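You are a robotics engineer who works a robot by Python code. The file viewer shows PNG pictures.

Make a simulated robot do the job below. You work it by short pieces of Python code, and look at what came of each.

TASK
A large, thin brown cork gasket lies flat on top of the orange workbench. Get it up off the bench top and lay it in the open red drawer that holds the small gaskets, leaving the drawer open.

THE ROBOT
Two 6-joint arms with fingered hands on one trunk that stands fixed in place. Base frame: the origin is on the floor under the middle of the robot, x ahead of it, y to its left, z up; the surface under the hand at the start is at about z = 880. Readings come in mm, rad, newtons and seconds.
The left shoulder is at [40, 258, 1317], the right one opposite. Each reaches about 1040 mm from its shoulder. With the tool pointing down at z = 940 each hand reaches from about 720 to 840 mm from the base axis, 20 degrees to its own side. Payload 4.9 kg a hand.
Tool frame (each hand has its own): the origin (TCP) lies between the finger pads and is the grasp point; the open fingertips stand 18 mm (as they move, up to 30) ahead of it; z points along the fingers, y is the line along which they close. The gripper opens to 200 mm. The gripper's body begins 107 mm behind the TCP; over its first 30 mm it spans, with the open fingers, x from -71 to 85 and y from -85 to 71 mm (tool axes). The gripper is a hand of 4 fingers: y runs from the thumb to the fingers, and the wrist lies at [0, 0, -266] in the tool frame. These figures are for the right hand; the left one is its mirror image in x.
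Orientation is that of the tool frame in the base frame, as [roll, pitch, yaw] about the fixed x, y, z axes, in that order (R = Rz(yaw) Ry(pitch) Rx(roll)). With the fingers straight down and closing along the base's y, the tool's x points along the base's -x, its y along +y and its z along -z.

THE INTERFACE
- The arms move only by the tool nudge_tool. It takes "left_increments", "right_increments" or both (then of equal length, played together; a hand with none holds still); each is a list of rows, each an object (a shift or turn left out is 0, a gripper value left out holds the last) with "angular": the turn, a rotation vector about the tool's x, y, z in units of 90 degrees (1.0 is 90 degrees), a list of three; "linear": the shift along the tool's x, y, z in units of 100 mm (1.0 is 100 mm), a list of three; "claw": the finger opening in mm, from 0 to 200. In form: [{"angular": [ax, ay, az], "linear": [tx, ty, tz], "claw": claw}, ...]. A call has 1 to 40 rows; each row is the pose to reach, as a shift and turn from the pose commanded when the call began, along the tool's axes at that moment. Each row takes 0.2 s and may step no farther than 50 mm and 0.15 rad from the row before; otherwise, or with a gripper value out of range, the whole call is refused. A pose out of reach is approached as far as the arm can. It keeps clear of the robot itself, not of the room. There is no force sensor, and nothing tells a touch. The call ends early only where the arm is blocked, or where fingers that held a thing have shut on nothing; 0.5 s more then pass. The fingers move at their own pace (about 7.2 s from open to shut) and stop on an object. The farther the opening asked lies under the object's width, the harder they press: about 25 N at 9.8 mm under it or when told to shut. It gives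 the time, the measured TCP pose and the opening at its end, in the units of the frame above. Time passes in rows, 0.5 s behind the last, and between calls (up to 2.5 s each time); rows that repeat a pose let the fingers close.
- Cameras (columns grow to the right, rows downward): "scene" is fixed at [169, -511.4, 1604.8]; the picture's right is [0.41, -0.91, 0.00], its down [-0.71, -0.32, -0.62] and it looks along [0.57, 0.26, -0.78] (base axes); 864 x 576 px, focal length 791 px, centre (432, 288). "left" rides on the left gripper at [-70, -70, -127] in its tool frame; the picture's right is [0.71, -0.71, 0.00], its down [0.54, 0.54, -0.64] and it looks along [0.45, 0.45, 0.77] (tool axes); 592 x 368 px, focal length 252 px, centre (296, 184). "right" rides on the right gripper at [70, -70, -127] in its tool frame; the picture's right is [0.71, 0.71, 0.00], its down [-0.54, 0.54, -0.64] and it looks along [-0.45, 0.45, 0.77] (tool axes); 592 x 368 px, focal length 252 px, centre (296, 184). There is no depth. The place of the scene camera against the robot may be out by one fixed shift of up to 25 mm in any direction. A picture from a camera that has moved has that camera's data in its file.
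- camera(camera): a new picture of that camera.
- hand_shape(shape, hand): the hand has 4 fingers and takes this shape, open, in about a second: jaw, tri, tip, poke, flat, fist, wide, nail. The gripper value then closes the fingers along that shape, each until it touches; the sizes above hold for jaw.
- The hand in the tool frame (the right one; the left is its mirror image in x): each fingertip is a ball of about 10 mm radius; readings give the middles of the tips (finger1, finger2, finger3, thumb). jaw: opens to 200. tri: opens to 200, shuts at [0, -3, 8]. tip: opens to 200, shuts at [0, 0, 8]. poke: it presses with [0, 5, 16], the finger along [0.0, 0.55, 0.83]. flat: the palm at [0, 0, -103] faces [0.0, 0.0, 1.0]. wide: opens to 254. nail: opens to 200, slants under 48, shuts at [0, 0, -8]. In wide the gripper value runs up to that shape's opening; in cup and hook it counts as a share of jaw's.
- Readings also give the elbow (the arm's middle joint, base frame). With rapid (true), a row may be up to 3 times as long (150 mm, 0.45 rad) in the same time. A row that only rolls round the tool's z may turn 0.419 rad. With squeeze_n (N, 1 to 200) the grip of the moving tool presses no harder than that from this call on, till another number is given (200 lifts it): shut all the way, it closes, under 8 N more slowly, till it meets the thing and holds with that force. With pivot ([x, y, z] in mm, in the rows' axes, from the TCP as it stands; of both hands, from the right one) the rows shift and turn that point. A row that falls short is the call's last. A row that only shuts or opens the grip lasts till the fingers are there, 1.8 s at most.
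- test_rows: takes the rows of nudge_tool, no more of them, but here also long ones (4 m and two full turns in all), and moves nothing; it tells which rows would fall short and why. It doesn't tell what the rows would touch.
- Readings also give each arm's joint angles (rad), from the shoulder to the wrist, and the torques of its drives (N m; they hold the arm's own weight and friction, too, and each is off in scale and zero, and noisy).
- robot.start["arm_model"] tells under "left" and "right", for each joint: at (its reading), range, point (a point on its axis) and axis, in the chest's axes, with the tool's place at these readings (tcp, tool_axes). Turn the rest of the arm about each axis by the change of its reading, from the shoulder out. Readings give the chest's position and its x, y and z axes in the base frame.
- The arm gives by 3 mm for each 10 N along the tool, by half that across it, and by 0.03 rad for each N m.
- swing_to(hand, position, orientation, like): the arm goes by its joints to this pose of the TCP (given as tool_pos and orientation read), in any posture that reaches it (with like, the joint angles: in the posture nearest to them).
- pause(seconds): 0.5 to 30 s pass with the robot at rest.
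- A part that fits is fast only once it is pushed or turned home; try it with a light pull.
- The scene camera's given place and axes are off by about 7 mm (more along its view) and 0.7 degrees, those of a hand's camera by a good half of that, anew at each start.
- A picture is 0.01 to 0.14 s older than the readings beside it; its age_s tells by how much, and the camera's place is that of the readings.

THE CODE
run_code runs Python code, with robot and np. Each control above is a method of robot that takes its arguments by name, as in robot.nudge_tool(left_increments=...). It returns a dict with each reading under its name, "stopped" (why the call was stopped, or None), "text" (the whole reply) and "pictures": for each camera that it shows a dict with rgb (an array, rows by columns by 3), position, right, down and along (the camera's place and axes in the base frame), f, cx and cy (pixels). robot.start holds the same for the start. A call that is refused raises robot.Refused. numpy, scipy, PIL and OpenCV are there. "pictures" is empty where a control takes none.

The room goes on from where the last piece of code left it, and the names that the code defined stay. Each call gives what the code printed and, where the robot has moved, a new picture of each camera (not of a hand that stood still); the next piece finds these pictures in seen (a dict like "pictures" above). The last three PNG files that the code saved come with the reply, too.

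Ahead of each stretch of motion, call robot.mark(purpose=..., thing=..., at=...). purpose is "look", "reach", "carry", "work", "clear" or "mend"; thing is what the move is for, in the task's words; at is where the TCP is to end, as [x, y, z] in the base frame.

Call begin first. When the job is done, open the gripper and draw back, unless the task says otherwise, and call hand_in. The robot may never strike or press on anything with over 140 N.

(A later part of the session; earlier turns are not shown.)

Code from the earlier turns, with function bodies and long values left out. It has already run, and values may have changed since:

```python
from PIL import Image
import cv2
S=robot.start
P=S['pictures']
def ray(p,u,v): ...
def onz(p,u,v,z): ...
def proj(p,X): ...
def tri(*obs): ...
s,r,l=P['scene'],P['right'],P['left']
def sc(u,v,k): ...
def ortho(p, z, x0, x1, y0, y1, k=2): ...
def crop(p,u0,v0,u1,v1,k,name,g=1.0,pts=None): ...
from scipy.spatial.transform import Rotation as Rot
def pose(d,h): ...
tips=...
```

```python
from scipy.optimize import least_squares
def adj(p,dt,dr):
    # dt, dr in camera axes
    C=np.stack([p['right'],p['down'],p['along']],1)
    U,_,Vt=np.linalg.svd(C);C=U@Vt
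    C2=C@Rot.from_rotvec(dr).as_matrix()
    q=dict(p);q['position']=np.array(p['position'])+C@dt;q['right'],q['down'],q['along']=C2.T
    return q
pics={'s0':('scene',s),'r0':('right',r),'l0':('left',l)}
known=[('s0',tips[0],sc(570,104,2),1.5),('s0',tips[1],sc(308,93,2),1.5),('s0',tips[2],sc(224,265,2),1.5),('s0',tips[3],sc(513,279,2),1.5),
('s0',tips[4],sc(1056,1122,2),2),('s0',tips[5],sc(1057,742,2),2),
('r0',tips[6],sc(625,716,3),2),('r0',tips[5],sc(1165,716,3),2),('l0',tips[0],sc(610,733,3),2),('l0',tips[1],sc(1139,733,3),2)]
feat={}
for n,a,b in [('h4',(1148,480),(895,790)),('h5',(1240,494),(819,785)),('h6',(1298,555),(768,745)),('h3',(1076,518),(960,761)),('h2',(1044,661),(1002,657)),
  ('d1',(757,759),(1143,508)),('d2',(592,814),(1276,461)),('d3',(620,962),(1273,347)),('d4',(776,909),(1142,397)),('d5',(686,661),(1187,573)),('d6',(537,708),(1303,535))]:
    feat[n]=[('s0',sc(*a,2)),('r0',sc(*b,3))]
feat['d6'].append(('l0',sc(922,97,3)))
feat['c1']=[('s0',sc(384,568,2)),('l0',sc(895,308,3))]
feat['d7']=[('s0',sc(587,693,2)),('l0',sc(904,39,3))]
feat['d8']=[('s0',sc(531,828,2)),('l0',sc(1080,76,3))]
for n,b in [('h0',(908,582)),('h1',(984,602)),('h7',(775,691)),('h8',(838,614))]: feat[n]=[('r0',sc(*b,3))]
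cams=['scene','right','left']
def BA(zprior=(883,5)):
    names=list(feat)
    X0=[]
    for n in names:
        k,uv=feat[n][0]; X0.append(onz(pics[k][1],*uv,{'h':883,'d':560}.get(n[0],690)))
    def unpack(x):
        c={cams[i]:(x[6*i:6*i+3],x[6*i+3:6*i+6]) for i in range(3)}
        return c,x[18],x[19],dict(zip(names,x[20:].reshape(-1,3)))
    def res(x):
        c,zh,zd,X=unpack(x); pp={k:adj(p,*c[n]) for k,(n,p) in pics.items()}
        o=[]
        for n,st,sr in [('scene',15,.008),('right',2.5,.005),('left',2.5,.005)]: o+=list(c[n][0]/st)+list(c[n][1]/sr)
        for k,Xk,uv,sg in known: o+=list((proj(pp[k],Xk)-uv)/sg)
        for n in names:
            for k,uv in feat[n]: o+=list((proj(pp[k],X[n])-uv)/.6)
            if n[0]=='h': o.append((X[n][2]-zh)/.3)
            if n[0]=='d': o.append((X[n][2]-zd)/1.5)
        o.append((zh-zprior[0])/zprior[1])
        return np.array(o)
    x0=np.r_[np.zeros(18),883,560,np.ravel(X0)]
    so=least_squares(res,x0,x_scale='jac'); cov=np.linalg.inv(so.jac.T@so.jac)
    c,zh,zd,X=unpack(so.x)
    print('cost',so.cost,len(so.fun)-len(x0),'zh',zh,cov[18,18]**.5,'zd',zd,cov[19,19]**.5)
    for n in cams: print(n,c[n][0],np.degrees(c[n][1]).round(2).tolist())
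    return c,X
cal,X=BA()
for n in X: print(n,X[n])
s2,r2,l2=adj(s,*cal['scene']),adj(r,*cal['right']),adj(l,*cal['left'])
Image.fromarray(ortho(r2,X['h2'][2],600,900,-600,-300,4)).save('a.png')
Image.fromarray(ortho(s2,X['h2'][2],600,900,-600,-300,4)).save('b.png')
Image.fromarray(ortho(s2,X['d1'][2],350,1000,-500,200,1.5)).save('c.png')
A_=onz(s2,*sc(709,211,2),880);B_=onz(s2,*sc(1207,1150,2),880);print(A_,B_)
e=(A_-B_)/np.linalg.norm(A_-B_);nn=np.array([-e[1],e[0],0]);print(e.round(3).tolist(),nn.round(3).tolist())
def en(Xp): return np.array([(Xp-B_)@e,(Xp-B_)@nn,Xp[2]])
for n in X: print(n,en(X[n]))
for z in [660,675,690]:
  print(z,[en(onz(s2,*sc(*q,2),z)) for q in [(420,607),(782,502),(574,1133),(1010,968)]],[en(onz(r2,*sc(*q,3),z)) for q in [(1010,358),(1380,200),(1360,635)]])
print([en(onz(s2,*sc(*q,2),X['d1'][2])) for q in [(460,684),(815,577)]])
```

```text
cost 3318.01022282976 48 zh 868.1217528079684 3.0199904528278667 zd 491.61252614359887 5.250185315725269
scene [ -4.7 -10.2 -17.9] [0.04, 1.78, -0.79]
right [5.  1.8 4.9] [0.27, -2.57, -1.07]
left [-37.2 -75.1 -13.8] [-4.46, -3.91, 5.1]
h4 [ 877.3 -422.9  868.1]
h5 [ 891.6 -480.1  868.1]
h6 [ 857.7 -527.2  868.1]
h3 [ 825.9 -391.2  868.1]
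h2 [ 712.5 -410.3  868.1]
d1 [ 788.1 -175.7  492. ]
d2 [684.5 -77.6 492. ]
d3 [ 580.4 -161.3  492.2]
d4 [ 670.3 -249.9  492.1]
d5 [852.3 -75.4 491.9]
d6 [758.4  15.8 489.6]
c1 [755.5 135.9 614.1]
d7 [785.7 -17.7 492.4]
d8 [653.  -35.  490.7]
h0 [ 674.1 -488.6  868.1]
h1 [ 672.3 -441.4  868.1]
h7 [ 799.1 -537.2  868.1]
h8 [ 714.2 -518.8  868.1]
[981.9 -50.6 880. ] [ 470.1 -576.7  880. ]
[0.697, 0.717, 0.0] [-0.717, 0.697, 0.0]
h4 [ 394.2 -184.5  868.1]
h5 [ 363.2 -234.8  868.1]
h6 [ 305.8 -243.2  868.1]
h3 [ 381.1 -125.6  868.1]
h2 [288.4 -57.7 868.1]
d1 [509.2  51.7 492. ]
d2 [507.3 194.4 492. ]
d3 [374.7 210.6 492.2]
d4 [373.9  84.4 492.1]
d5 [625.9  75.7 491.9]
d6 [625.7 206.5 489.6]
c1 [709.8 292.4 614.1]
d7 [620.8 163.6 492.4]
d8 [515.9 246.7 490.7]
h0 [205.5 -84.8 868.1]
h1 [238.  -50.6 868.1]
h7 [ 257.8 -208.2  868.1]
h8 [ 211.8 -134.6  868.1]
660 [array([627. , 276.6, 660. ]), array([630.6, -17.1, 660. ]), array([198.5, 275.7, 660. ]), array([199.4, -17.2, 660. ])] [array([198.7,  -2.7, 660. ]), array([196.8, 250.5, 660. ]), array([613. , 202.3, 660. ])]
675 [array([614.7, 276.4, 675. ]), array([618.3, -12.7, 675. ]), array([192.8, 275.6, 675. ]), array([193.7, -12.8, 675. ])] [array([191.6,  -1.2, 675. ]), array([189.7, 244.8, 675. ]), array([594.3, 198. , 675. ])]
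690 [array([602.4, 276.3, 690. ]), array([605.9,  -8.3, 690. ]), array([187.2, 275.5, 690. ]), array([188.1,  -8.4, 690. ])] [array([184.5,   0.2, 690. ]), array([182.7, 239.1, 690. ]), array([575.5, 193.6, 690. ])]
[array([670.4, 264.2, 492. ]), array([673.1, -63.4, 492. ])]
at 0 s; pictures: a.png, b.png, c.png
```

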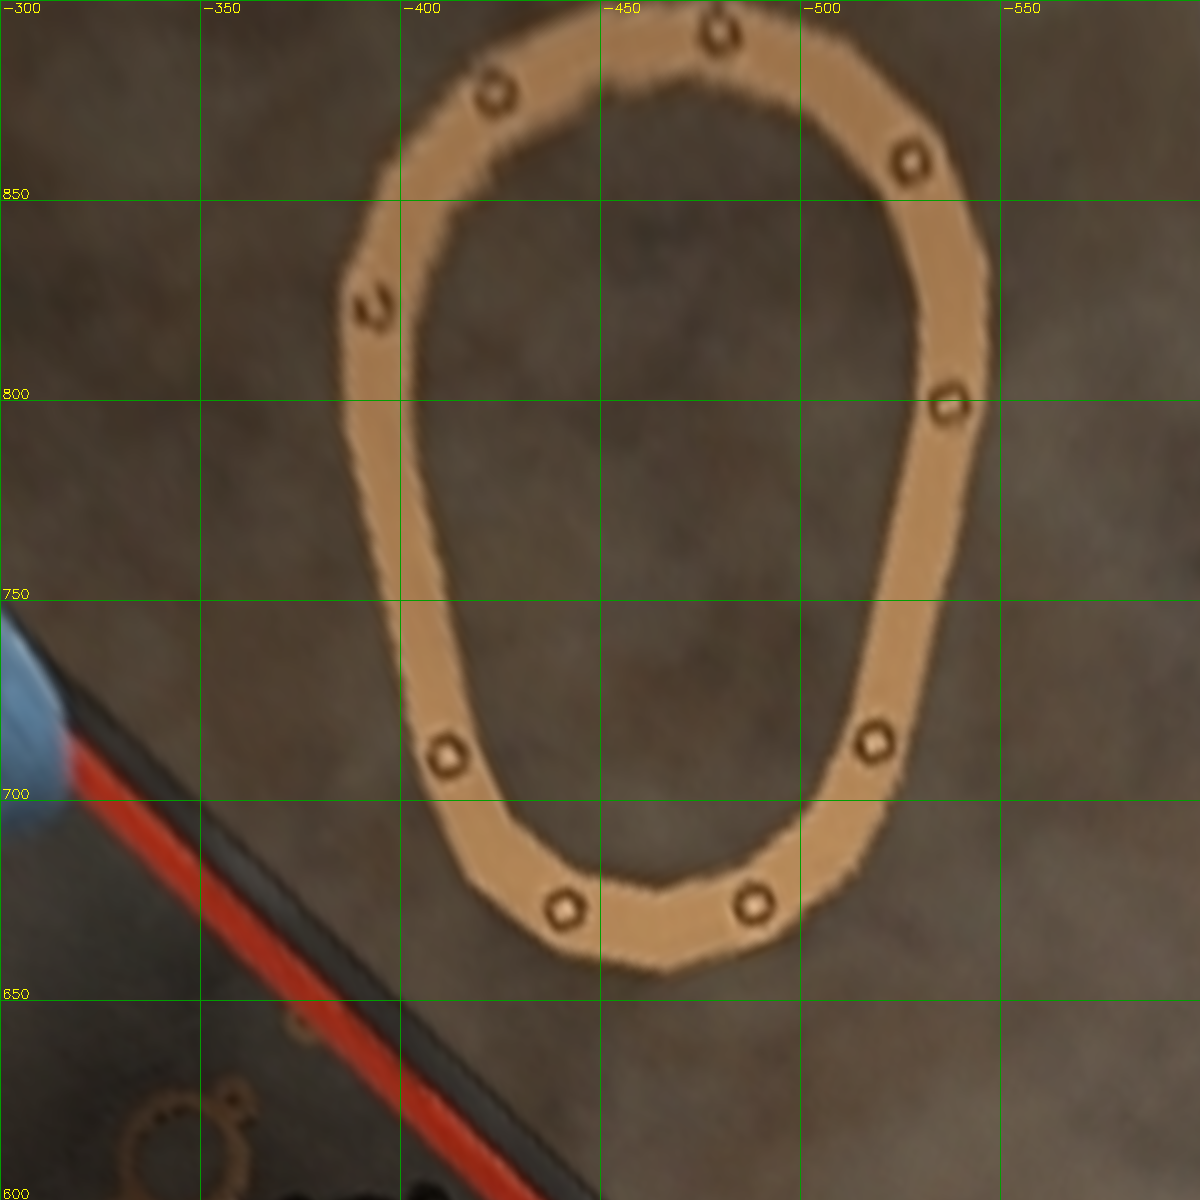

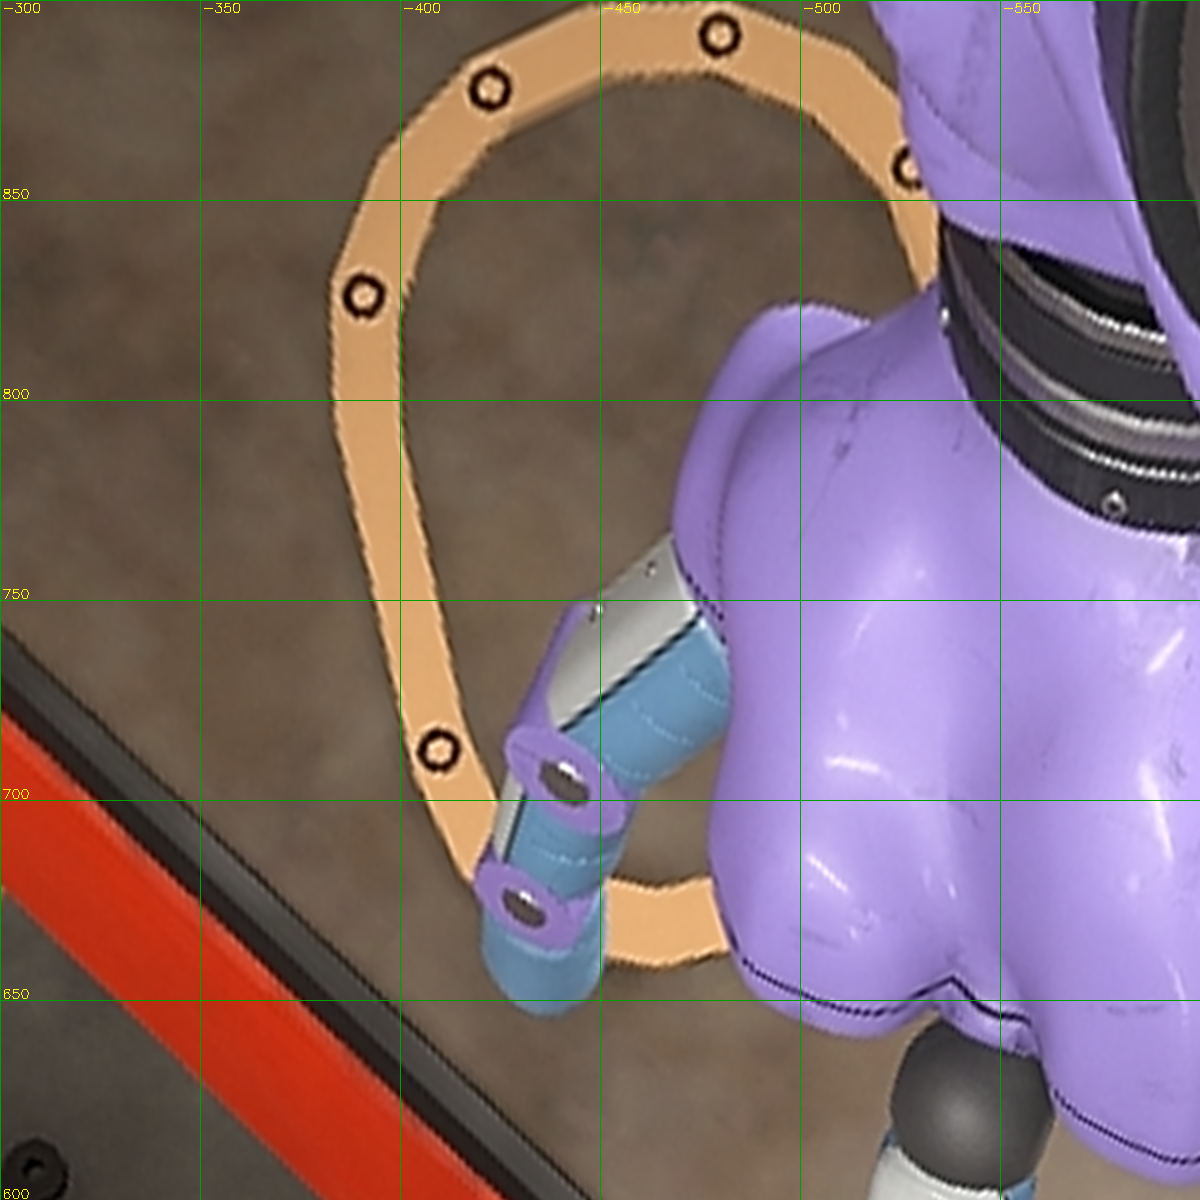

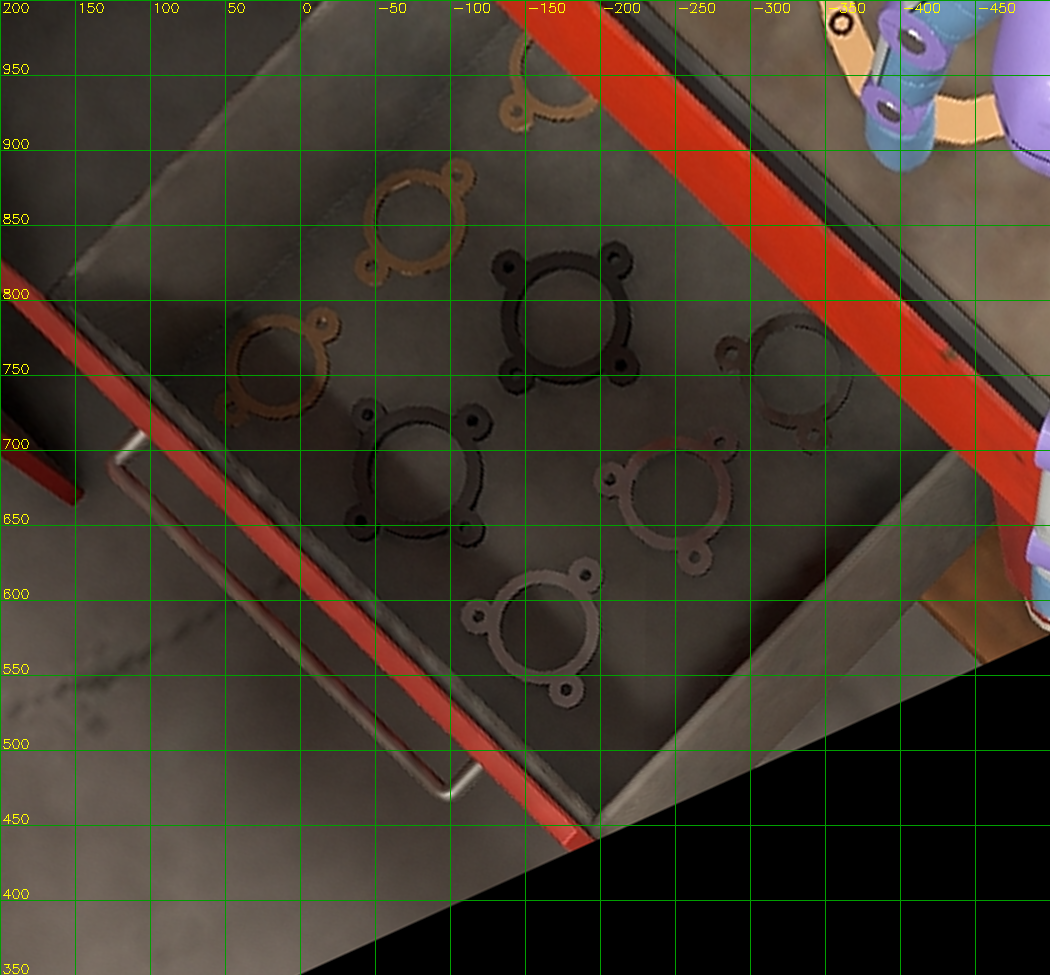

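```python
known[-2]=('l0',tips[1],sc(610,733,3),2);known[-1]=('l0',tips[2],sc(1139,733,3),2)
for k,Xk,uv,sg in known: print(k,proj(pics[k][1],Xk),np.array(uv))
cal,X=BA()
pp={k:adj(p,*cal[n]) for k,(n,p) in pics.items()}
for k,Xk,uv,sg in known: print(k,proj(pp[k],Xk)-uv)
s2,r2,l2=pp['s0'],pp['r0'],pp['l0']
A_=onz(s2,*sc(709,211,2),880);B_=onz(s2,*sc(1207,1150,2),880);print(A_,B_)
e=(A_-B_)/np.linalg.norm(A_-B_);nn=np.array([-e[1],e[0],0]);print(e.round(3).tolist(),nn.round(3).tolist())
for n in X: print(n,X[n],en(X[n]),[proj(pp[k],X[n])-uv for k,uv in feat[n]])
for z in [660,675,690]:
  print(z,[en(onz(s2,*sc(*q,2),z)) for q in [(420,607),(782,502),(574,1133),(1010,968)]],[en(onz(r2,*sc(*q,3),z)) for q in [(1010,358),(1380,200),(1360,635)]],[en(onz(l2,*sc(*q,3),z)) for q in [(785,5),(895,250)]])
print([en(onz(s2,*sc(*q,2),X['d1'][2])) for q in [(460,684),(815,577)]])
Image.fromarray(ortho(r2,X['h2'][2],600,900,-600,-300,4)).save('a.png')
```

```text
s0 [296.   43.3] [284.8  51.8]
s0 [166.5  37.9] [153.8  46.2]
s0 [125.6 123.5] [111.8 132.2]
s0 [270.2 129.4] [256.2 139.2]
s0 [558.4 549.1] [527.8 560.8]
s0 [551.5 362.9] [528.2 370.8]
r0 [206.9 238.6] [208.  238.3]
r0 [386.4 238.6] [388.  238.3]
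l0 [206.4 240.5] [203. 244.]
l0 [387.2 241.4] [379.3 244. ]
cost 12.692642205737968 48 zh 883.1435710236012 2.959497220128553 zd 567.4810794284887 4.425071740721485
scene [19.1 -6.3 -5.5] [0.19, -0.09, -0.22]
right [-1.   0.8  0.7] [0.07, -0.06, -0.07]
left [ 3.  -2.1 -1.2] [0.01, 0.28, -0.1]
s0 [-1.8  0.6]
s0 [0.9 0.2]
s0 [ 0.2 -0.3]
s0 [-1.  -0.8]
s0 [ 2.5 -2. ]
s0 [-0.1  2.2]
r0 [ 0.  -0.3]
r0 [ 0.1 -0. ]
l0 [-1.1 -1.3]
l0 [ 2.5 -0.3]
[974.8 -42.4 880. ] [ 470.1 -569.4  880. ]
[0.692, 0.722, 0.0] [-0.722, 0.692, 0.0]
h4 [ 852.7 -415.7  883.1] [ 375.7 -170.   883.1] [array([ 0., -0.]), array([ 0.1, -0. ])]
h5 [ 865.2 -470.7  883.2] [ 344.6 -217.1  883.2] [array([-0.1, -0.1]), array([-0.2, -0.3])]
h6 [ 832.2 -516.2  883.1] [ 288.9 -224.7  883.1] [array([0.2, 0.1]), array([0.3, 0.1])]
h3 [ 804.4 -385.5  883.1] [ 364.1 -114.2  883.1] [array([-0.1,  0.2]), array([-0.2,  0.3])]
h2 [ 696.  -405.1  883.1] [275.  -49.5 883.1] [array([-0.1,  0.1]), array([-0.2,  0.2])]
d1 [ 740.5 -182.3  567.5] [466.7  72.5 567.5] [array([ 0. , -0.1]), array([ 0. , -0.2])]
d2 [645.4 -91.  567.5] [466.8 204.3 567.5] [array([ 0. , -0.1]), array([ 0. , -0.2])]
d3 [ 549.5 -170.5  567.5] [343.1 218.5 567.5] [array([-0. ,  0.2]), array([0. , 0.4])]
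d4 [ 632.2 -252.5  567.5] [341.  102.1 567.5] [array([-0.1,  0.2]), array([-0.1,  0.3])]
d5 [800.  -87.6 567.5] [576.2  95.  567.5] [array([ 0. , -0.2]), array([ 0.1, -0.4])]
d6 [711.9  -2.4 566.8] [576.8 217.6 566.8] [array([ 0.7, -0.5]), array([ 0.1, -0.3]), array([0.5, 0.8])]
c1 [697.8  94.8 708.3] [637.3 295.  708.3] [array([0., 0.]), array([0. , 0.1])]
d7 [738.6 -31.  567.9] [574.6 178.5 567.9] [array([-0.1,  0.2]), array([-0.2, -0.1])]
d8 [615.4 -55.  567.7] [472.1 250.9 567.7] [array([-0.5,  0.1]), array([-0.2, -0.6])]
h0 [ 657.9 -481.2  883.1] [193.6 -74.6 883.1] [array([-0., -0.])]
h1 [ 657.1 -434.9  883.1] [226.6 -42.  883.1] [array([-0.,  0.])]
h7 [ 774.9 -527.   883.1] [ 241.5 -190.8  883.1] [array([-0.,  0.])]
h8 [ 695.3 -510.3  883.1] [ 198.5 -121.8  883.1] [array([-0., -0.])]
660 [array([632.4, 280.1, 660. ]), array([630.6, -11.3, 660. ]), array([201.7, 277. , 660. ]), array([200.8, -11.7, 660. ])] [array([203.8,  11. , 660. ]), array([204.9, 271.4, 660. ]), array([645.1, 227.2, 660. ])] [array([625.8, 125.8, 660. ]), array([627.8, 275.9, 660. ])]
675 [array([619.8, 279.4, 675. ]), array([618. ,  -7.3, 675. ]), array([195.8, 276.4, 675. ]), array([195. ,  -7.8, 675. ])] [array([196.2,  11.8, 675. ]), array([197.4, 265. , 675. ]), array([625.2, 222. , 675. ])] [array([623.8, 125.5, 675. ]), array([625.8, 271.4, 675. ])]
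690 [array([607.1, 278.8, 690. ]), array([605.3,  -3.4, 690. ]), array([189.9, 275.8, 690. ]), array([189.1,  -3.8, 690. ])] [array([188.7,  12.6, 690. ]), array([189.8, 258.5, 690. ]), array([605.4, 216.8, 690. ])] [array([621.9, 125.3, 690. ]), array([623.8, 266.9, 690. ])]
[array([621.3, 270.4, 567.5]), array([618.8, -32.8, 567.5])]
at 0 s; pictures: a.png
```

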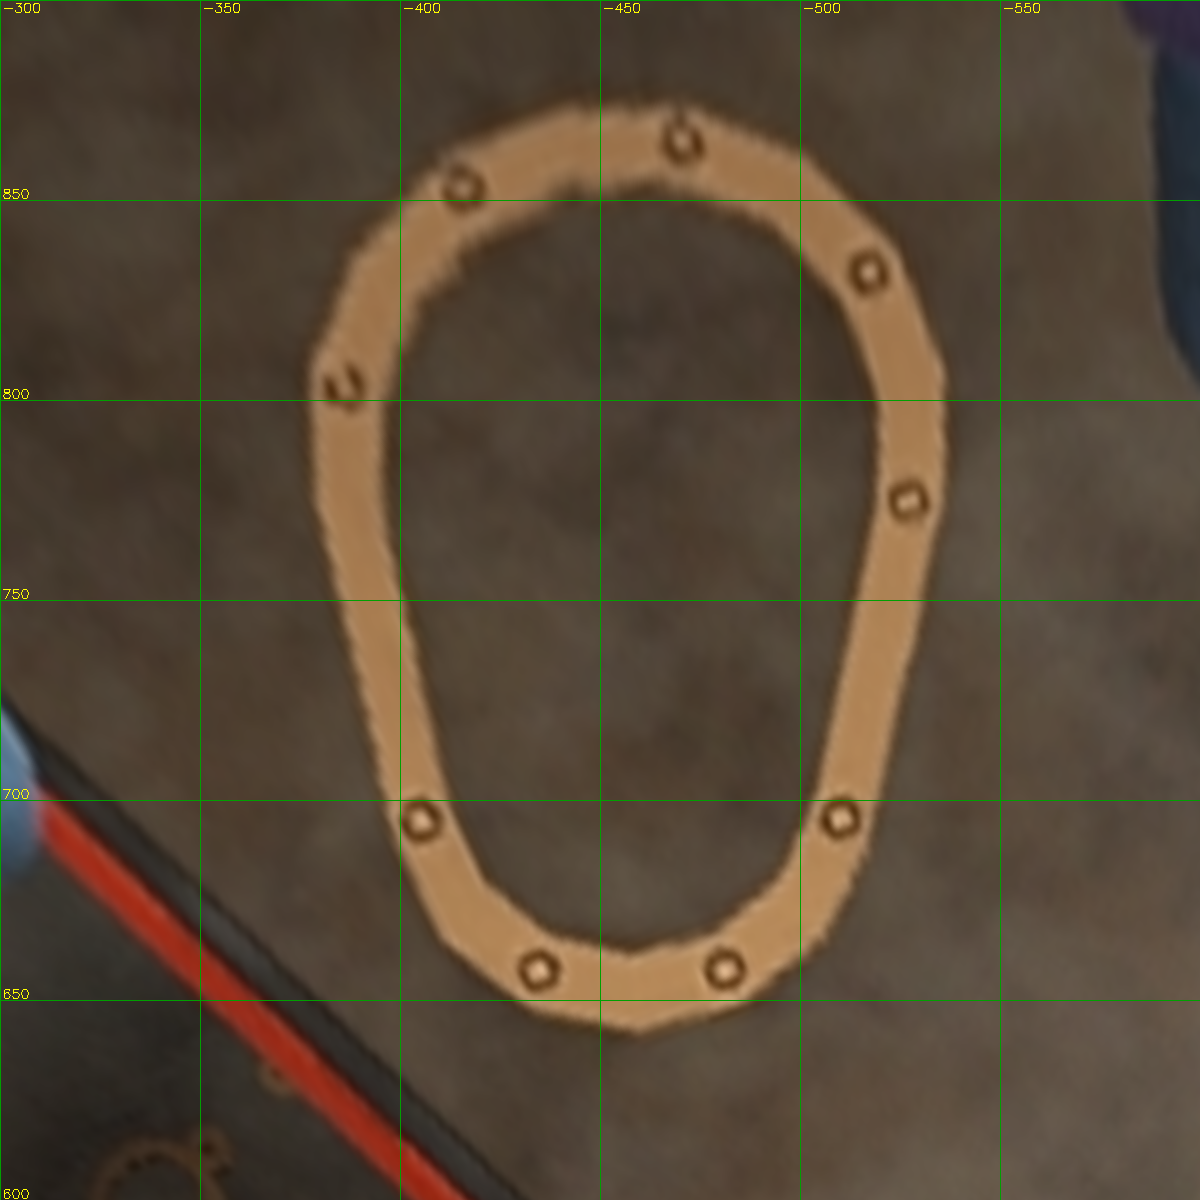

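```python
def Rdown(yaw): return Rot.from_euler('xyz',[np.pi,0,yaw]).as_matrix()
cmd={'right':(np.array([486.5,-554.2,1069.2]),Rdown(2.710))}
def mkrows(poses,h='right'):
    p0,R0=cmd[h]; rows=[]
    for p,R,c in poses:
        row={'linear':(R0.T@(np.array(p)-p0)/100).tolist(),'angular':(Rot.from_matrix(R0.T@R).as_rotvec()/(np.pi/2)).tolist()}
        if c is not None: row['claw']=float(c)
        rows.append(row)
    return rows
def W(a,b,z): 
    q=B_+e*a+nn*b; q[2]=z; return q
# gasket outline
def gmask(p,z,k=4,box=(600,900,-600,-300)):
    x0,x1,y0,y1=box
    xs=np.arange(x1,x0,-1/k); ys=np.arange(y1,y0,-1/k)
    XX,YY=np.meshgrid(xs,ys,indexing='ij')
    D=np.stack([XX,YY,np.full_like(XX,z)],-1)-p['position']
    a=D@p['along']; u=p['cx']+p['f']*(D@p['right'])/a; v=p['cy']+p['f']*(D@p['down'])/a
    im=cv2.remap(np.ascontiguousarray(p['rgb']),u.astype('f4'),v.astype('f4'),cv2.INTER_LINEAR).astype(int)
    return XX,YY,im
XX,YY,im=gmask(r2,883)
m=(im[...,0]>125)&(im[...,0]-im[...,2]>45)&(im[...,1]>80)
G=np.stack([XX[m],YY[m]],1);print('com',G.mean(0))
for x in range(700,800,10):
    q=G[(abs(G[:,0]-x)<1)&(G[:,1]>-450)];print(x,q[:,1].min(),q[:,1].max(),q[:,1].mean())
yg=np.pi+np.radians(11.5); yd=np.pi+np.radians(46)
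ps=[([748,-392,940],Rdown(yg),30),([748,-392,882],Rdown(yg),30),([748,-392,920],Rdown(yg),30),(W(330,200,920),Rdown(yd),30),(W(380,200,700),Rdown(yd),30),(W(380,170,640),Rdown(yd),30),(W(380,170,572),Rdown(yd),30),(W(395,170,572),Rdown(yd),30),(W(410,170,572),Rdown(yd),30)]
t=robot.test_rows(right_increments=mkrows(ps));print(t['text'])
```

```text
com [ 760.2 -457.7]
700 -412.0 -310.0 -400.0019379844961
710 -409.25 -394.0 -401.64285714285717
720 -407.25 -391.75 -399.55381944444446
730 -404.75 -389.75 -397.3388625592417
740 -403.25 -387.5 -395.35697940503434
750 -400.5 -384.75 -392.8018433179723
760 -398.25 -382.75 -390.44675925925924
770 -396.0 -380.25 -388.1779176201373
780 -394.75 -379.0 -386.875
790 -395.0 -378.5 -386.78533190578156
right hand would fall short: row 1, 2, 3, 4, 5, 6, 7, 8, 9 (row 1: joint 2 at its end (1 is at the shoulder); short by 196.0 mm and 0.367 rad; another posture of the arm reaches the last pose)
right fingertips at the last pose, as now bent (base frame): [[555.0, -234.0, 564.0], [553.0, -80.0, 564.0], [707.0, -77.0, 564.0], [710.0, -232.0, 564.0]]
at 0 s; pictures: scene
```

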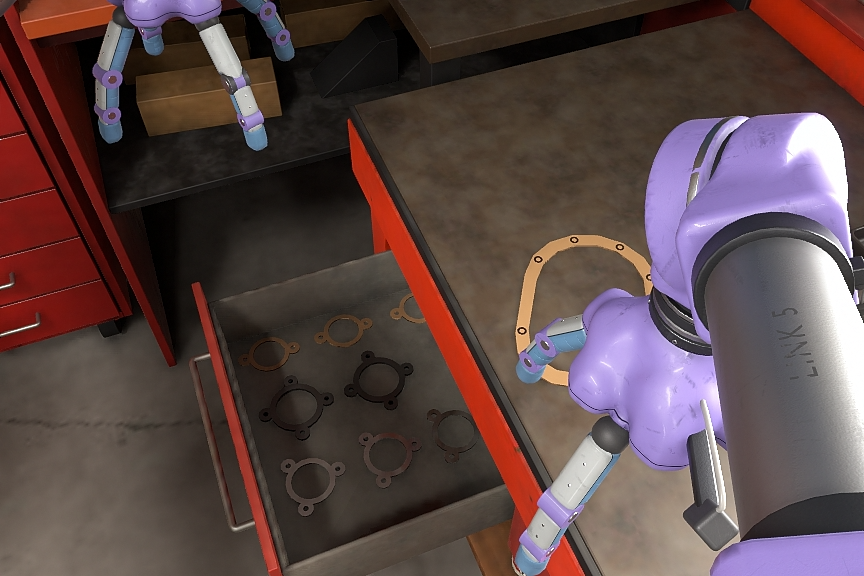

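```python
AM=S['arm_model']; CH=np.array([0,0,1317.]); IDX=[0,1,3,4,5,6]
def rv(a,t):
    K=np.array([[0,-a[2],a[1]],[a[2],0,-a[0]],[-a[1],a[0],0]]);return np.eye(3)+np.sin(t)*K+(1-np.cos(t))*K@K
def fk(h,q6,full=False):
    M=AM[h]; R=np.eye(3); t=np.zeros(3); pts=[];axs=[]
    for i,q in zip(IDX,q6):
        a=np.array(M['axis'][i]);a/=np.linalg.norm(a);p=np.array(M['point'][i])
        pts.append(R@p+t+CH);axs.append(R@a)
        Ri=rv(a,q-M['at'][i]); t=t+R@(p-Ri@p); R=R@Ri
    T=np.array(M['tool_axes']).T;U,_,Vt=np.linalg.svd(T);T=U@Vt
    P_=R@np.array(M['tcp'])+t+CH
    return (P_,R@T,pts,axs) if full else (P_,R@T)
def lim(h): return np.array(AM[h]['range'])[IDX]
def ik(h,p,R,q0,clip=True,it=60):
    q=np.array(q0,float);L=lim(h)
    for _ in range(it):
        P_,R_,pts,axs=fk(h,q,True)
        er=np.r_[(p-P_)/300,Rot.from_matrix(R@R_.T).as_rotvec()]
        if np.linalg.norm(er)<1e-4: break
        J=np.array([np.r_[np.cross(a,P_-c)/300,a] for a,c in zip(axs,pts)]).T
        dq=J.T@np.linalg.solve(J@J.T+1e-4*np.eye(6),er); dq*=min(1,.4/np.abs(dq).max())
        q=q+dq
        if clip:q=np.clip(q,L[:,0],L[:,1])
    return q,np.linalg.norm(er)
def allik(h,p,R,n=60):
    rng=np.random.default_rng(0);L=lim(h);out=[]
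    for _ in range(n):
        q,er=ik(h,np.array(p,float),R,rng.uniform(L[:,0],L[:,1]))
        if er<1e-3 and not any(np.abs(q-o).max()<.05 for o in out): out.append(q)
    return sorted(out,key=lambda q:(round(q[0],1),q[3]))
np.set_printoptions(precision=2,suppress=True)
q0=np.array(AM['right']['at'])[IDX];print(q0)
for p,R,c in [(cmd['right'][0],cmd['right'][1],0)]+ps:
    print(np.array(p))
    for q in allik('right',p,R): print('   ',q,fk('right',q,True)[2][2])
```

```text
[-0.25  1.98  1.78 -1.65  1.48  1.78]
[ 486.5 -554.2 1069.2]
    [-0.25  1.97  1.78 -1.65  1.48  1.78] [ 107.51 -601.34 1451.04]
    [-0.25  1.97  1.78  2.34 -1.48 -0.51] [ 107.53 -601.32 1451.08]
    [ 0.33  1.17  1.78  2.31 -2.6   0.13] [ 118.02 -601.35 1188.84]
[ 748 -392  940]
    [ 0.97  0.2   0.85  0.97 -2.31 -1.06] [ 359.21 -333.88 1136.18]
    [0.97 0.2  0.85 2.41 2.31 0.39] [ 359.21 -333.9  1136.18]
[ 748 -392  882]
    [ 0.94  0.2   0.76  0.84 -2.11 -1.19] [ 354.02 -331.2  1126.25]
    [0.94 0.2  0.76 2.54 2.11 0.5 ] [ 354.02 -331.22 1126.26]
[ 748 -392  920]
    [ 0.95  0.2   0.83  0.92 -2.24 -1.11] [ 356.87 -333.07 1131.77]
    [0.95 0.2  0.83 2.46 2.24 0.43] [ 356.86 -333.08 1131.75]
[ 553.88 -192.79  920.  ]
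[ 588.46 -156.68  700.  ]
    [ 0.33 -0.2   1.27  0.46 -1.97 -1.67] [ 190.59 -185.49  981.76]
    [ 0.33 -0.2   1.27  2.31  1.97  0.18] [ 190.6  -185.5   981.76]
[ 610.13 -177.43  640.  ]
    [ 0.42 -0.13  1.    0.4  -1.72 -1.78] [ 221.91 -209.12  993.2 ]
    [ 0.42 -0.13  1.    2.49  1.72  0.31] [ 221.91 -209.14  993.2 ]
[ 610.13 -177.43  572.  ]
    [ 0.52 -0.11  0.68  0.3  -1.42 -1.87] [ 252.79 -215.35 1011.67]
    [ 0.52 -0.11  0.68  2.63  1.42  0.46] [ 252.81 -215.37 1011.68]
[ 620.5  -166.59  572.  ]
    [ 0.58 -0.13  0.57  0.27 -1.37 -1.87] [ 271.4  -211.06 1026.18]
    [ 0.58 -0.13  0.57  2.64  1.37  0.5 ] [ 271.35 -211.07 1026.14]
[ 630.88 -155.76  572.  ]
    [ 0.67 -0.14  0.42  0.24 -1.29 -1.87] [ 295.12 -207.16 1047.46]
    [ 0.67 -0.14  0.42  2.66  1.3   0.55] [ 295.1  -207.18 1047.43]
at 0 s; pictures: none, as the robot has not moved
```

```python
qa=np.array([.94,.2,.76,.84,-2.11,-1.19])
for z in [905,930]:
  for a in [300,330,360,390]:
    for b in [100,200]:
        q,er=ik('right',W(a,b,z),Rdown(yd),qa,clip=False);print(z,a,b,W(a,b,z),q,round(er,4),fk('right',q,True)[2][2])
# joint-space paths from start
for qe in allik('right',[748,-392,960],Rdown(yg)):
    print(qe)
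    for t in np.linspace(0,1,9):
        P_,R_,pts,_=fk('right',q0+(qe-q0)*t,True);print('  ',P_,R_[:,2],pts[4])
for qe in allik('right',[748,-392,960],Rdown(yg-np.pi)): print(qe)
print('left')
for p,R,c in ps:
    print(np.array(p),allik('left',p,R,20))
```

```text
905 300 100 [ 605.35 -283.62  905.  ] [ 0.49  0.06  1.6   1.5  -3.01 -0.93] 0.0 [ 243.02 -282.26 1003.1 ]
905 300 200 [ 533.13 -214.45  905.  ] [ 0.31 -0.15  1.85  1.02 -2.79 -1.23] 0.103 [ 184.76 -201.8   976.1 ]
905 330 100 [ 626.1  -261.95  905.  ] [ 0.54  0.01  1.52  1.3  -2.85 -1.09] 0.0 [ 259.24 -261.49 1013.26]
905 330 200 [ 553.88 -192.79  905.  ] [ 0.36 -0.2   1.78  1.69 -3.5  -0.5 ] 0.0558 [ 199.2  -182.33  986.47]
905 360 100 [ 646.85 -240.29  905.  ] [ 0.59 -0.04  1.43  1.14 -2.74 -1.19] 0.0 [ 274.96 -243.66 1025.59]
905 360 200 [ 574.63 -171.12  905.  ] [ 0.41 -0.25  1.69  1.37 -3.2  -0.78] 0.0041 [ 214.21 -167.21  998.06]
905 390 100 [ 667.6  -218.62  905.  ] [ 0.65 -0.08  1.34  1.02 -2.63 -1.26] 0.0 [ 290.5  -228.45 1040.04]
905 390 200 [ 595.38 -149.45  905.  ] [ 0.46 -0.28  1.6   1.02 -2.87 -1.08] 0.0 [ 229.66 -155.29 1010.74]
930 300 100 [ 605.35 -283.62  930.  ] [ 0.52  0.07  1.62  1.28 -2.77 -1.16] 0.0682 [ 251.97 -283.12 1009.14]
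930 300 200 [ 533.13 -214.45  930.  ] [ 0.35 -0.16  1.88  0.98 -2.79 -1.26] 0.1875 [ 197.11 -198.81  982.13]
930 330 100 [ 626.1  -261.95  930.  ] [ 0.57  0.01  1.54  1.48 -3.05 -0.9 ] 0.0717 [ 267.91 -261.53 1019.71]
930 330 200 [ 553.88 -192.79  930.  ] [ 0.4  -0.21  1.8   0.96 -2.8  -1.23] 0.1366 [ 210.72 -179.81  992.87]
930 360 100 [ 646.85 -240.29  930.  ] [ 0.62 -0.04  1.46  1.33 -2.93 -1.  ] 0.0 [ 282.73 -243.37 1032.04]
930 360 200 [ 574.63 -171.12  930.  ] [ 0.44 -0.25  1.71  1.1  -2.94 -1.04] 0.0993 [ 224.45 -165.03 1004.5 ]
930 390 100 [ 667.6  -218.62  930.  ] [ 0.67 -0.08  1.36  1.14 -2.77 -1.14] 0.0 [ 297.42 -227.89 1046.52]
930 390 200 [ 595.38 -149.45  930.  ] [ 0.49 -0.29  1.62  0.93 -2.79 -1.17] 0.0278 [ 237.94 -152.56 1016.97]
[ 0.98  0.21  0.87  1.01 -2.38 -1.02]
   [ 486.6 -553.8 1069.1] [-0.  0. -1.] [ 486.6 -553.8 1334.8]
   [ 621.79 -536.86 1136.57] [ 0.55  0.31 -0.78] [ 476.28 -618.78 1343.24]
   [ 715.81 -595.52 1258.47] [ 0.92  0.28 -0.26] [ 470.2  -669.89 1327.34]
   [ 738.86 -725.79 1337.2 ] [ 0.98 -0.1   0.17] [ 478.24 -699.72 1292.54]
   [ 720.08 -852.43 1298.37] [ 0.8  -0.57  0.19] [ 506.65 -702.06 1249.08]
   [ 710.75 -882.99 1160.31] [ 0.58 -0.79 -0.19] [ 556.11 -672.69 1209.88]
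   [ 728.38 -780.83 1014.84] [ 0.4  -0.64 -0.65] [ 620.99 -609.91 1187.6 ]
   [ 748.66 -590.2   943.71] [ 0.22 -0.28 -0.93] [ 689.94 -514.94 1191.67]
   [ 748. -392.  960.] [ 0. -0. -1.] [ 747.98 -391.97 1225.7 ]
[ 0.98  0.21  0.87  1.01 -2.37  2.12]
[ 0.98  0.21  0.87  2.37  2.37 -2.8 ]
left
[ 748 -392  940] []
[ 748 -392  882] []
[ 748 -392  920] []
[ 553.88 -192.79  920.  ] []
[ 588.46 -156.68  700.  ] []
[ 610.13 -177.43  640.  ] []
[ 610.13 -177.43  572.  ] []
[ 620.5  -166.59  572.  ] []
[ 630.88 -155.76  572.  ] []
at 0 s; pictures: none, as the robot has not moved
```

```python
Rh=Rot.from_rotvec([0,-np.radians(8),0]).as_matrix()@Rdown(yg); ph=np.array([745,-395,1040.])
q,er=ik('right',ph,Rh,qa);print(q,er,Rh[:,2])
like=[q[0],q[1],0,q[2],q[3],q[4],q[5]]
robot.mark(purpose='reach',thing='large cork gasket',at=ph.tolist())
try:
    o=robot.swing_to(hand='right',position=ph.tolist(),orientation=Rot.from_matrix(Rh).as_euler('xyz').tolist(),like=[float(v) for v in like])
    print(o['text']); cmd['right']=(ph,Rh)
except robot.Refused as ex: print('refused',ex)
```

```text
[ 0.94  0.25  1.15  1.23 -2.57 -0.84] 7.283371512977994e-05 [ 0.14  0.   -0.99]
time: 9.6
left_tool_pos: [736.8, 10.3, 1062.9]
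left_orientation: [3.138, 0.001, 2.709]
left_width: 199.9
left_shape: jaw
left_fingertips: [[-109.9, 0.4, 8.1], [-0.7, 110.8, 8.5], [110.0, 0.1, 7.7], [0.0, -109.8, 6.8]]
left_joint angles: [1.168, -0.372, 0.0, 0.761, 0.864, -2.543, 2.445]
left_joint torques: [34.03, -5.24, -1.1, 13.33, 0.15, 0.36, -0.15]
left_elbow: [373.7, 119.6, 1209.8]
right_tool_pos: [744.5, -395.5, 1040.4]
right_orientation: [-3.114, 0.135, -2.939]
right_width: 199.8
right_shape: jaw
right_fingertips: [[108.9, -0.2, 8.0], [0.4, 109.3, 8.1], [-108.1, -0.1, 7.8], [0.1, -109.7, 7.4]]
right_joint angles: [0.939, 0.246, 0.0, 1.154, 1.227, -2.574, -0.834]
right_joint torques: [34.31, 4.12, -0.44, 13.0, -0.09, 0.27, -0.07]
right_elbow: [351.4, -348.6, 1129.5]
chest position: [0.7, 1.2, 1315.6]
chest axes: [[1.0, 0.0, 0.0], [0.0, 1.0, 0.0], [0.0, 0.0, 1.0]]
at 10 s; pictures: scene, right
```

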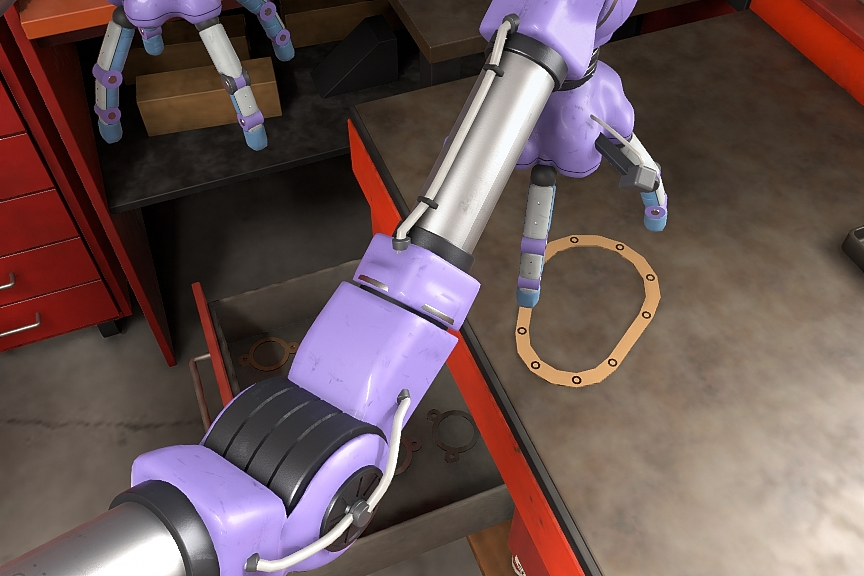

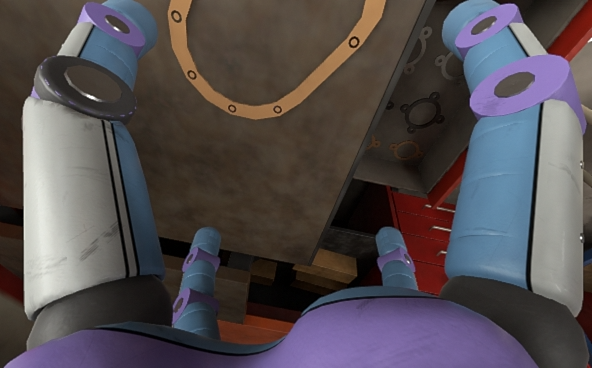

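```python
r1=dict(seen['right']);s1=dict(seen['scene']);o1=o
pics['r1']=('right',r1);pics['s1']=('scene',s1)
def hole(p,pc,Xh,rad=4.2,rng=5):
    # ring template match in the plane
    g=p['rgb'][...,0].astype('f4'); th=np.linspace(0,2*np.pi,24,endpoint=False); best=None
    def samp(c,rr):
        D=np.stack([c[0]+rr*np.cos(th),c[1]+rr*np.sin(th),np.full(24,c[2])],1)-pc['position']
        a=D@pc['along'];u=pc['cx']+pc['f']*(D@pc['right'])/a;v=pc['cy']+pc['f']*(D@pc['down'])/a
        return cv2.remap(g,u[None].astype('f4'),v[None].astype('f4'),cv2.INTER_CUBIC).mean()
    c0=np.array(Xh,float)
    for st,rg in [(1,rng),(.15,.9)]:
        best=None
        for dx in np.arange(-rg,rg+1e-6,st):
            for dy in np.arange(-rg,rg+1e-6,st):
                c=c0+[dx,dy,0];v=samp(c,rad)-.5*samp(c,1.0)-.5*samp(c,6.5)
                if best is None or v<best[0]:best=(v,c)
        c0=best[1]
    return proj(pc,c0),best[0],c0-Xh
for n in [n for n in feat if n[0]=='h']:
    feat[n]=[]
    for k in ['s1','r0','r1']:
        cn,p=pics[k];pc=adj(p,*cal[cn]);uv=proj(pc,X[n])
        if not(5<uv[0]<2*p['cx']-5 and 7<uv[1]<2*p['cy']-5):continue
        uv,v,d=hole(p,pc,X[n]);print(n,k,uv,round(float(v)),d)
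        if v<-20:feat[n].append((k,tuple(uv)))
p_,R_=pose(o1,'right');t1=[p_+R_@np.array(t) for t in o1['right_fingertips']]
known+=[('s1',t1[0],(528.5,296),2),('s1',t1[3],(655,221),2)]
cal,X=BA((883,10))
for n in X:print(n,X[n],[proj(adj(pics[k][1],*cal[pics[k][0]]),X[n])-uv for k,uv in feat[n]])
crop(adj(s1,*cal['scene']),490,200,690,400,6,'a.png',1,t1)
Image.fromarray(ortho(adj(r1,*cal['right']),X['h2'][2],600,900,-600,-300,4)).save('b.png')
crop(r1,150,0,480,280,4,'c.png',.7)
```

```text
h4 s1 [573.78 239.45] -164 [0.45 0.15 0.  ]
h4 r0 [297.97 262.99] -37 [ 0.15 -0.15  0.  ]
h4 r1 [231.76 108.09] -97 [-2.  -0.7  0. ]
h5 s1 [619.36 246.64] -167 [-0.15  0.3   0.  ]
h5 r0 [272.59 260.93] -41 [-0.55  0.15  0.  ]
h5 r1 [191.49  74.51] -103 [-2.85  0.    0.  ]
h6 s1 [649.92 277.07] -170 [ 0.85 -1.    0.  ]
h6 r0 [255.52 247.92] -54 [-0.3 -1.   0. ]
h6 r1 [175.91  16.18] -116 [-1.85 -0.45  0.  ]
h3 s1 [539.93 255.79] -39 [ 5.9  -0.85  0.  ]
h3 r0 [319.43 253.25] -37 [-1.3 -0.7  0. ]
h3 r1 [277.14 109.18] -101 [-1.85 -1.15  0.  ]
h2 s1 [521.5 330.3] -187 [0.   0.15 0.  ]
h2 r0 [333.75 218.43] -76 [-1.15  0.    0.  ]
h2 r1 [353.42  41.91] -138 [-0.85 -0.3   0.  ]
h0 s1 [576.26 379.55] -210 [ 1.3  -0.45  0.  ]
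h0 r0 [302.4  193.54] -88 [-0.3  0.   0. ]
h1 s1 [534.94 364.79] -196 [1.4 0.3 0. ]
h1 r0 [327.75 200.5 ] -87 [0.3 0.3 0. ]
h7 s1 [645.93 314.57] -183 [ 1.45 -0.45  0.  ]
h7 r0 [257.94 229.93] -58 [-0.15 -0.15  0.  ]
h8 s1 [612.13 362.12] -198 [ 1.7 -0.3  0. ]
h8 r0 [279.06 204.41] -83 [0.15 0.15 0.  ]
cost 26.56075529752336 70 zh 883.693268310891 1.893434863721404 zd 566.266244629905 4.068408723550656
scene [20.29 -7.14 -3.88] [0.09, -0.21, -0.13]
right [-1.51  2.34  0.83] [0.21, 0.04, -0.13]
left [ 3.01 -2.25 -0.68] [-0.08, 0.28, -0.07]
h4 [ 850.95 -415.51  883.69] [array([ 0.36, -0.1 ]), array([ 0.13, -0.21]), array([0.22, 0.14])]
h5 [ 862.75 -470.    883.7 ] [array([ 0.23, -0.17]), array([ 0.14, -0.23]), array([0.13, 0.01])]
h6 [ 830.9  -516.25  883.68] [array([-0.06, -0.29]), array([ 0.21, -0.06]), array([-0.03, -0.2 ])]
h3 [ 804.65 -386.05  883.79] [array([-0.91,  1.88]), array([-0.5 ,  0.65]), array([-1.17,  0.76])]
h2 [ 695.12 -404.72  883.61] [array([ 0.39, -0.4 ]), array([-0.06,  0.16]), array([0.47, 0.  ])]
d1 [ 739.66 -181.06  566.29] [array([ 0.04, -0.14]), array([ 0.07, -0.29])]
d2 [644.66 -89.62 566.28] [array([ 0.02, -0.11]), array([ 0.02, -0.21])]
d3 [ 548.86 -169.14  566.22] [array([0.01, 0.2 ]), array([0.04, 0.38])]
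d4 [ 631.47 -251.3   566.23] [array([0.01, 0.1 ]), array([0.04, 0.2 ])]
d5 [799.03 -86.46 566.34] [array([ 0.05, -0.21]), array([ 0.07, -0.46])]
d6 [711.16  -1.09 565.57] [array([ 0.75, -0.46]), array([ 0.07, -0.32]), array([0.54, 0.82])]
c1 [697.28  95.87 707.47] [array([-0.01, -0.  ]), array([-0.  , -0.01])]
d7 [737.85 -29.79 566.63] [array([-0.07,  0.17]), array([-0.19, -0.07])]
d8 [614.62 -53.76 566.57] [array([-0.45,  0.1 ]), array([-0.25, -0.56])]
h0 [ 657.62 -481.01  883.69] [array([-0.03, -0.  ]), array([-0.05, -0.01])]
h1 [ 657.14 -434.15  883.69] [array([ 0.1 , -0.05]), array([ 0.15, -0.07])]
h7 [ 774.14 -526.62  883.7 ] [array([ 0.01, -0.04]), array([ 0.02, -0.08])]
h8 [ 695.29 -509.82  883.7 ] [array([-0.01, -0.04]), array([-0.02, -0.07])]
at 10 s; pictures: a.png, b.png, c.png
```

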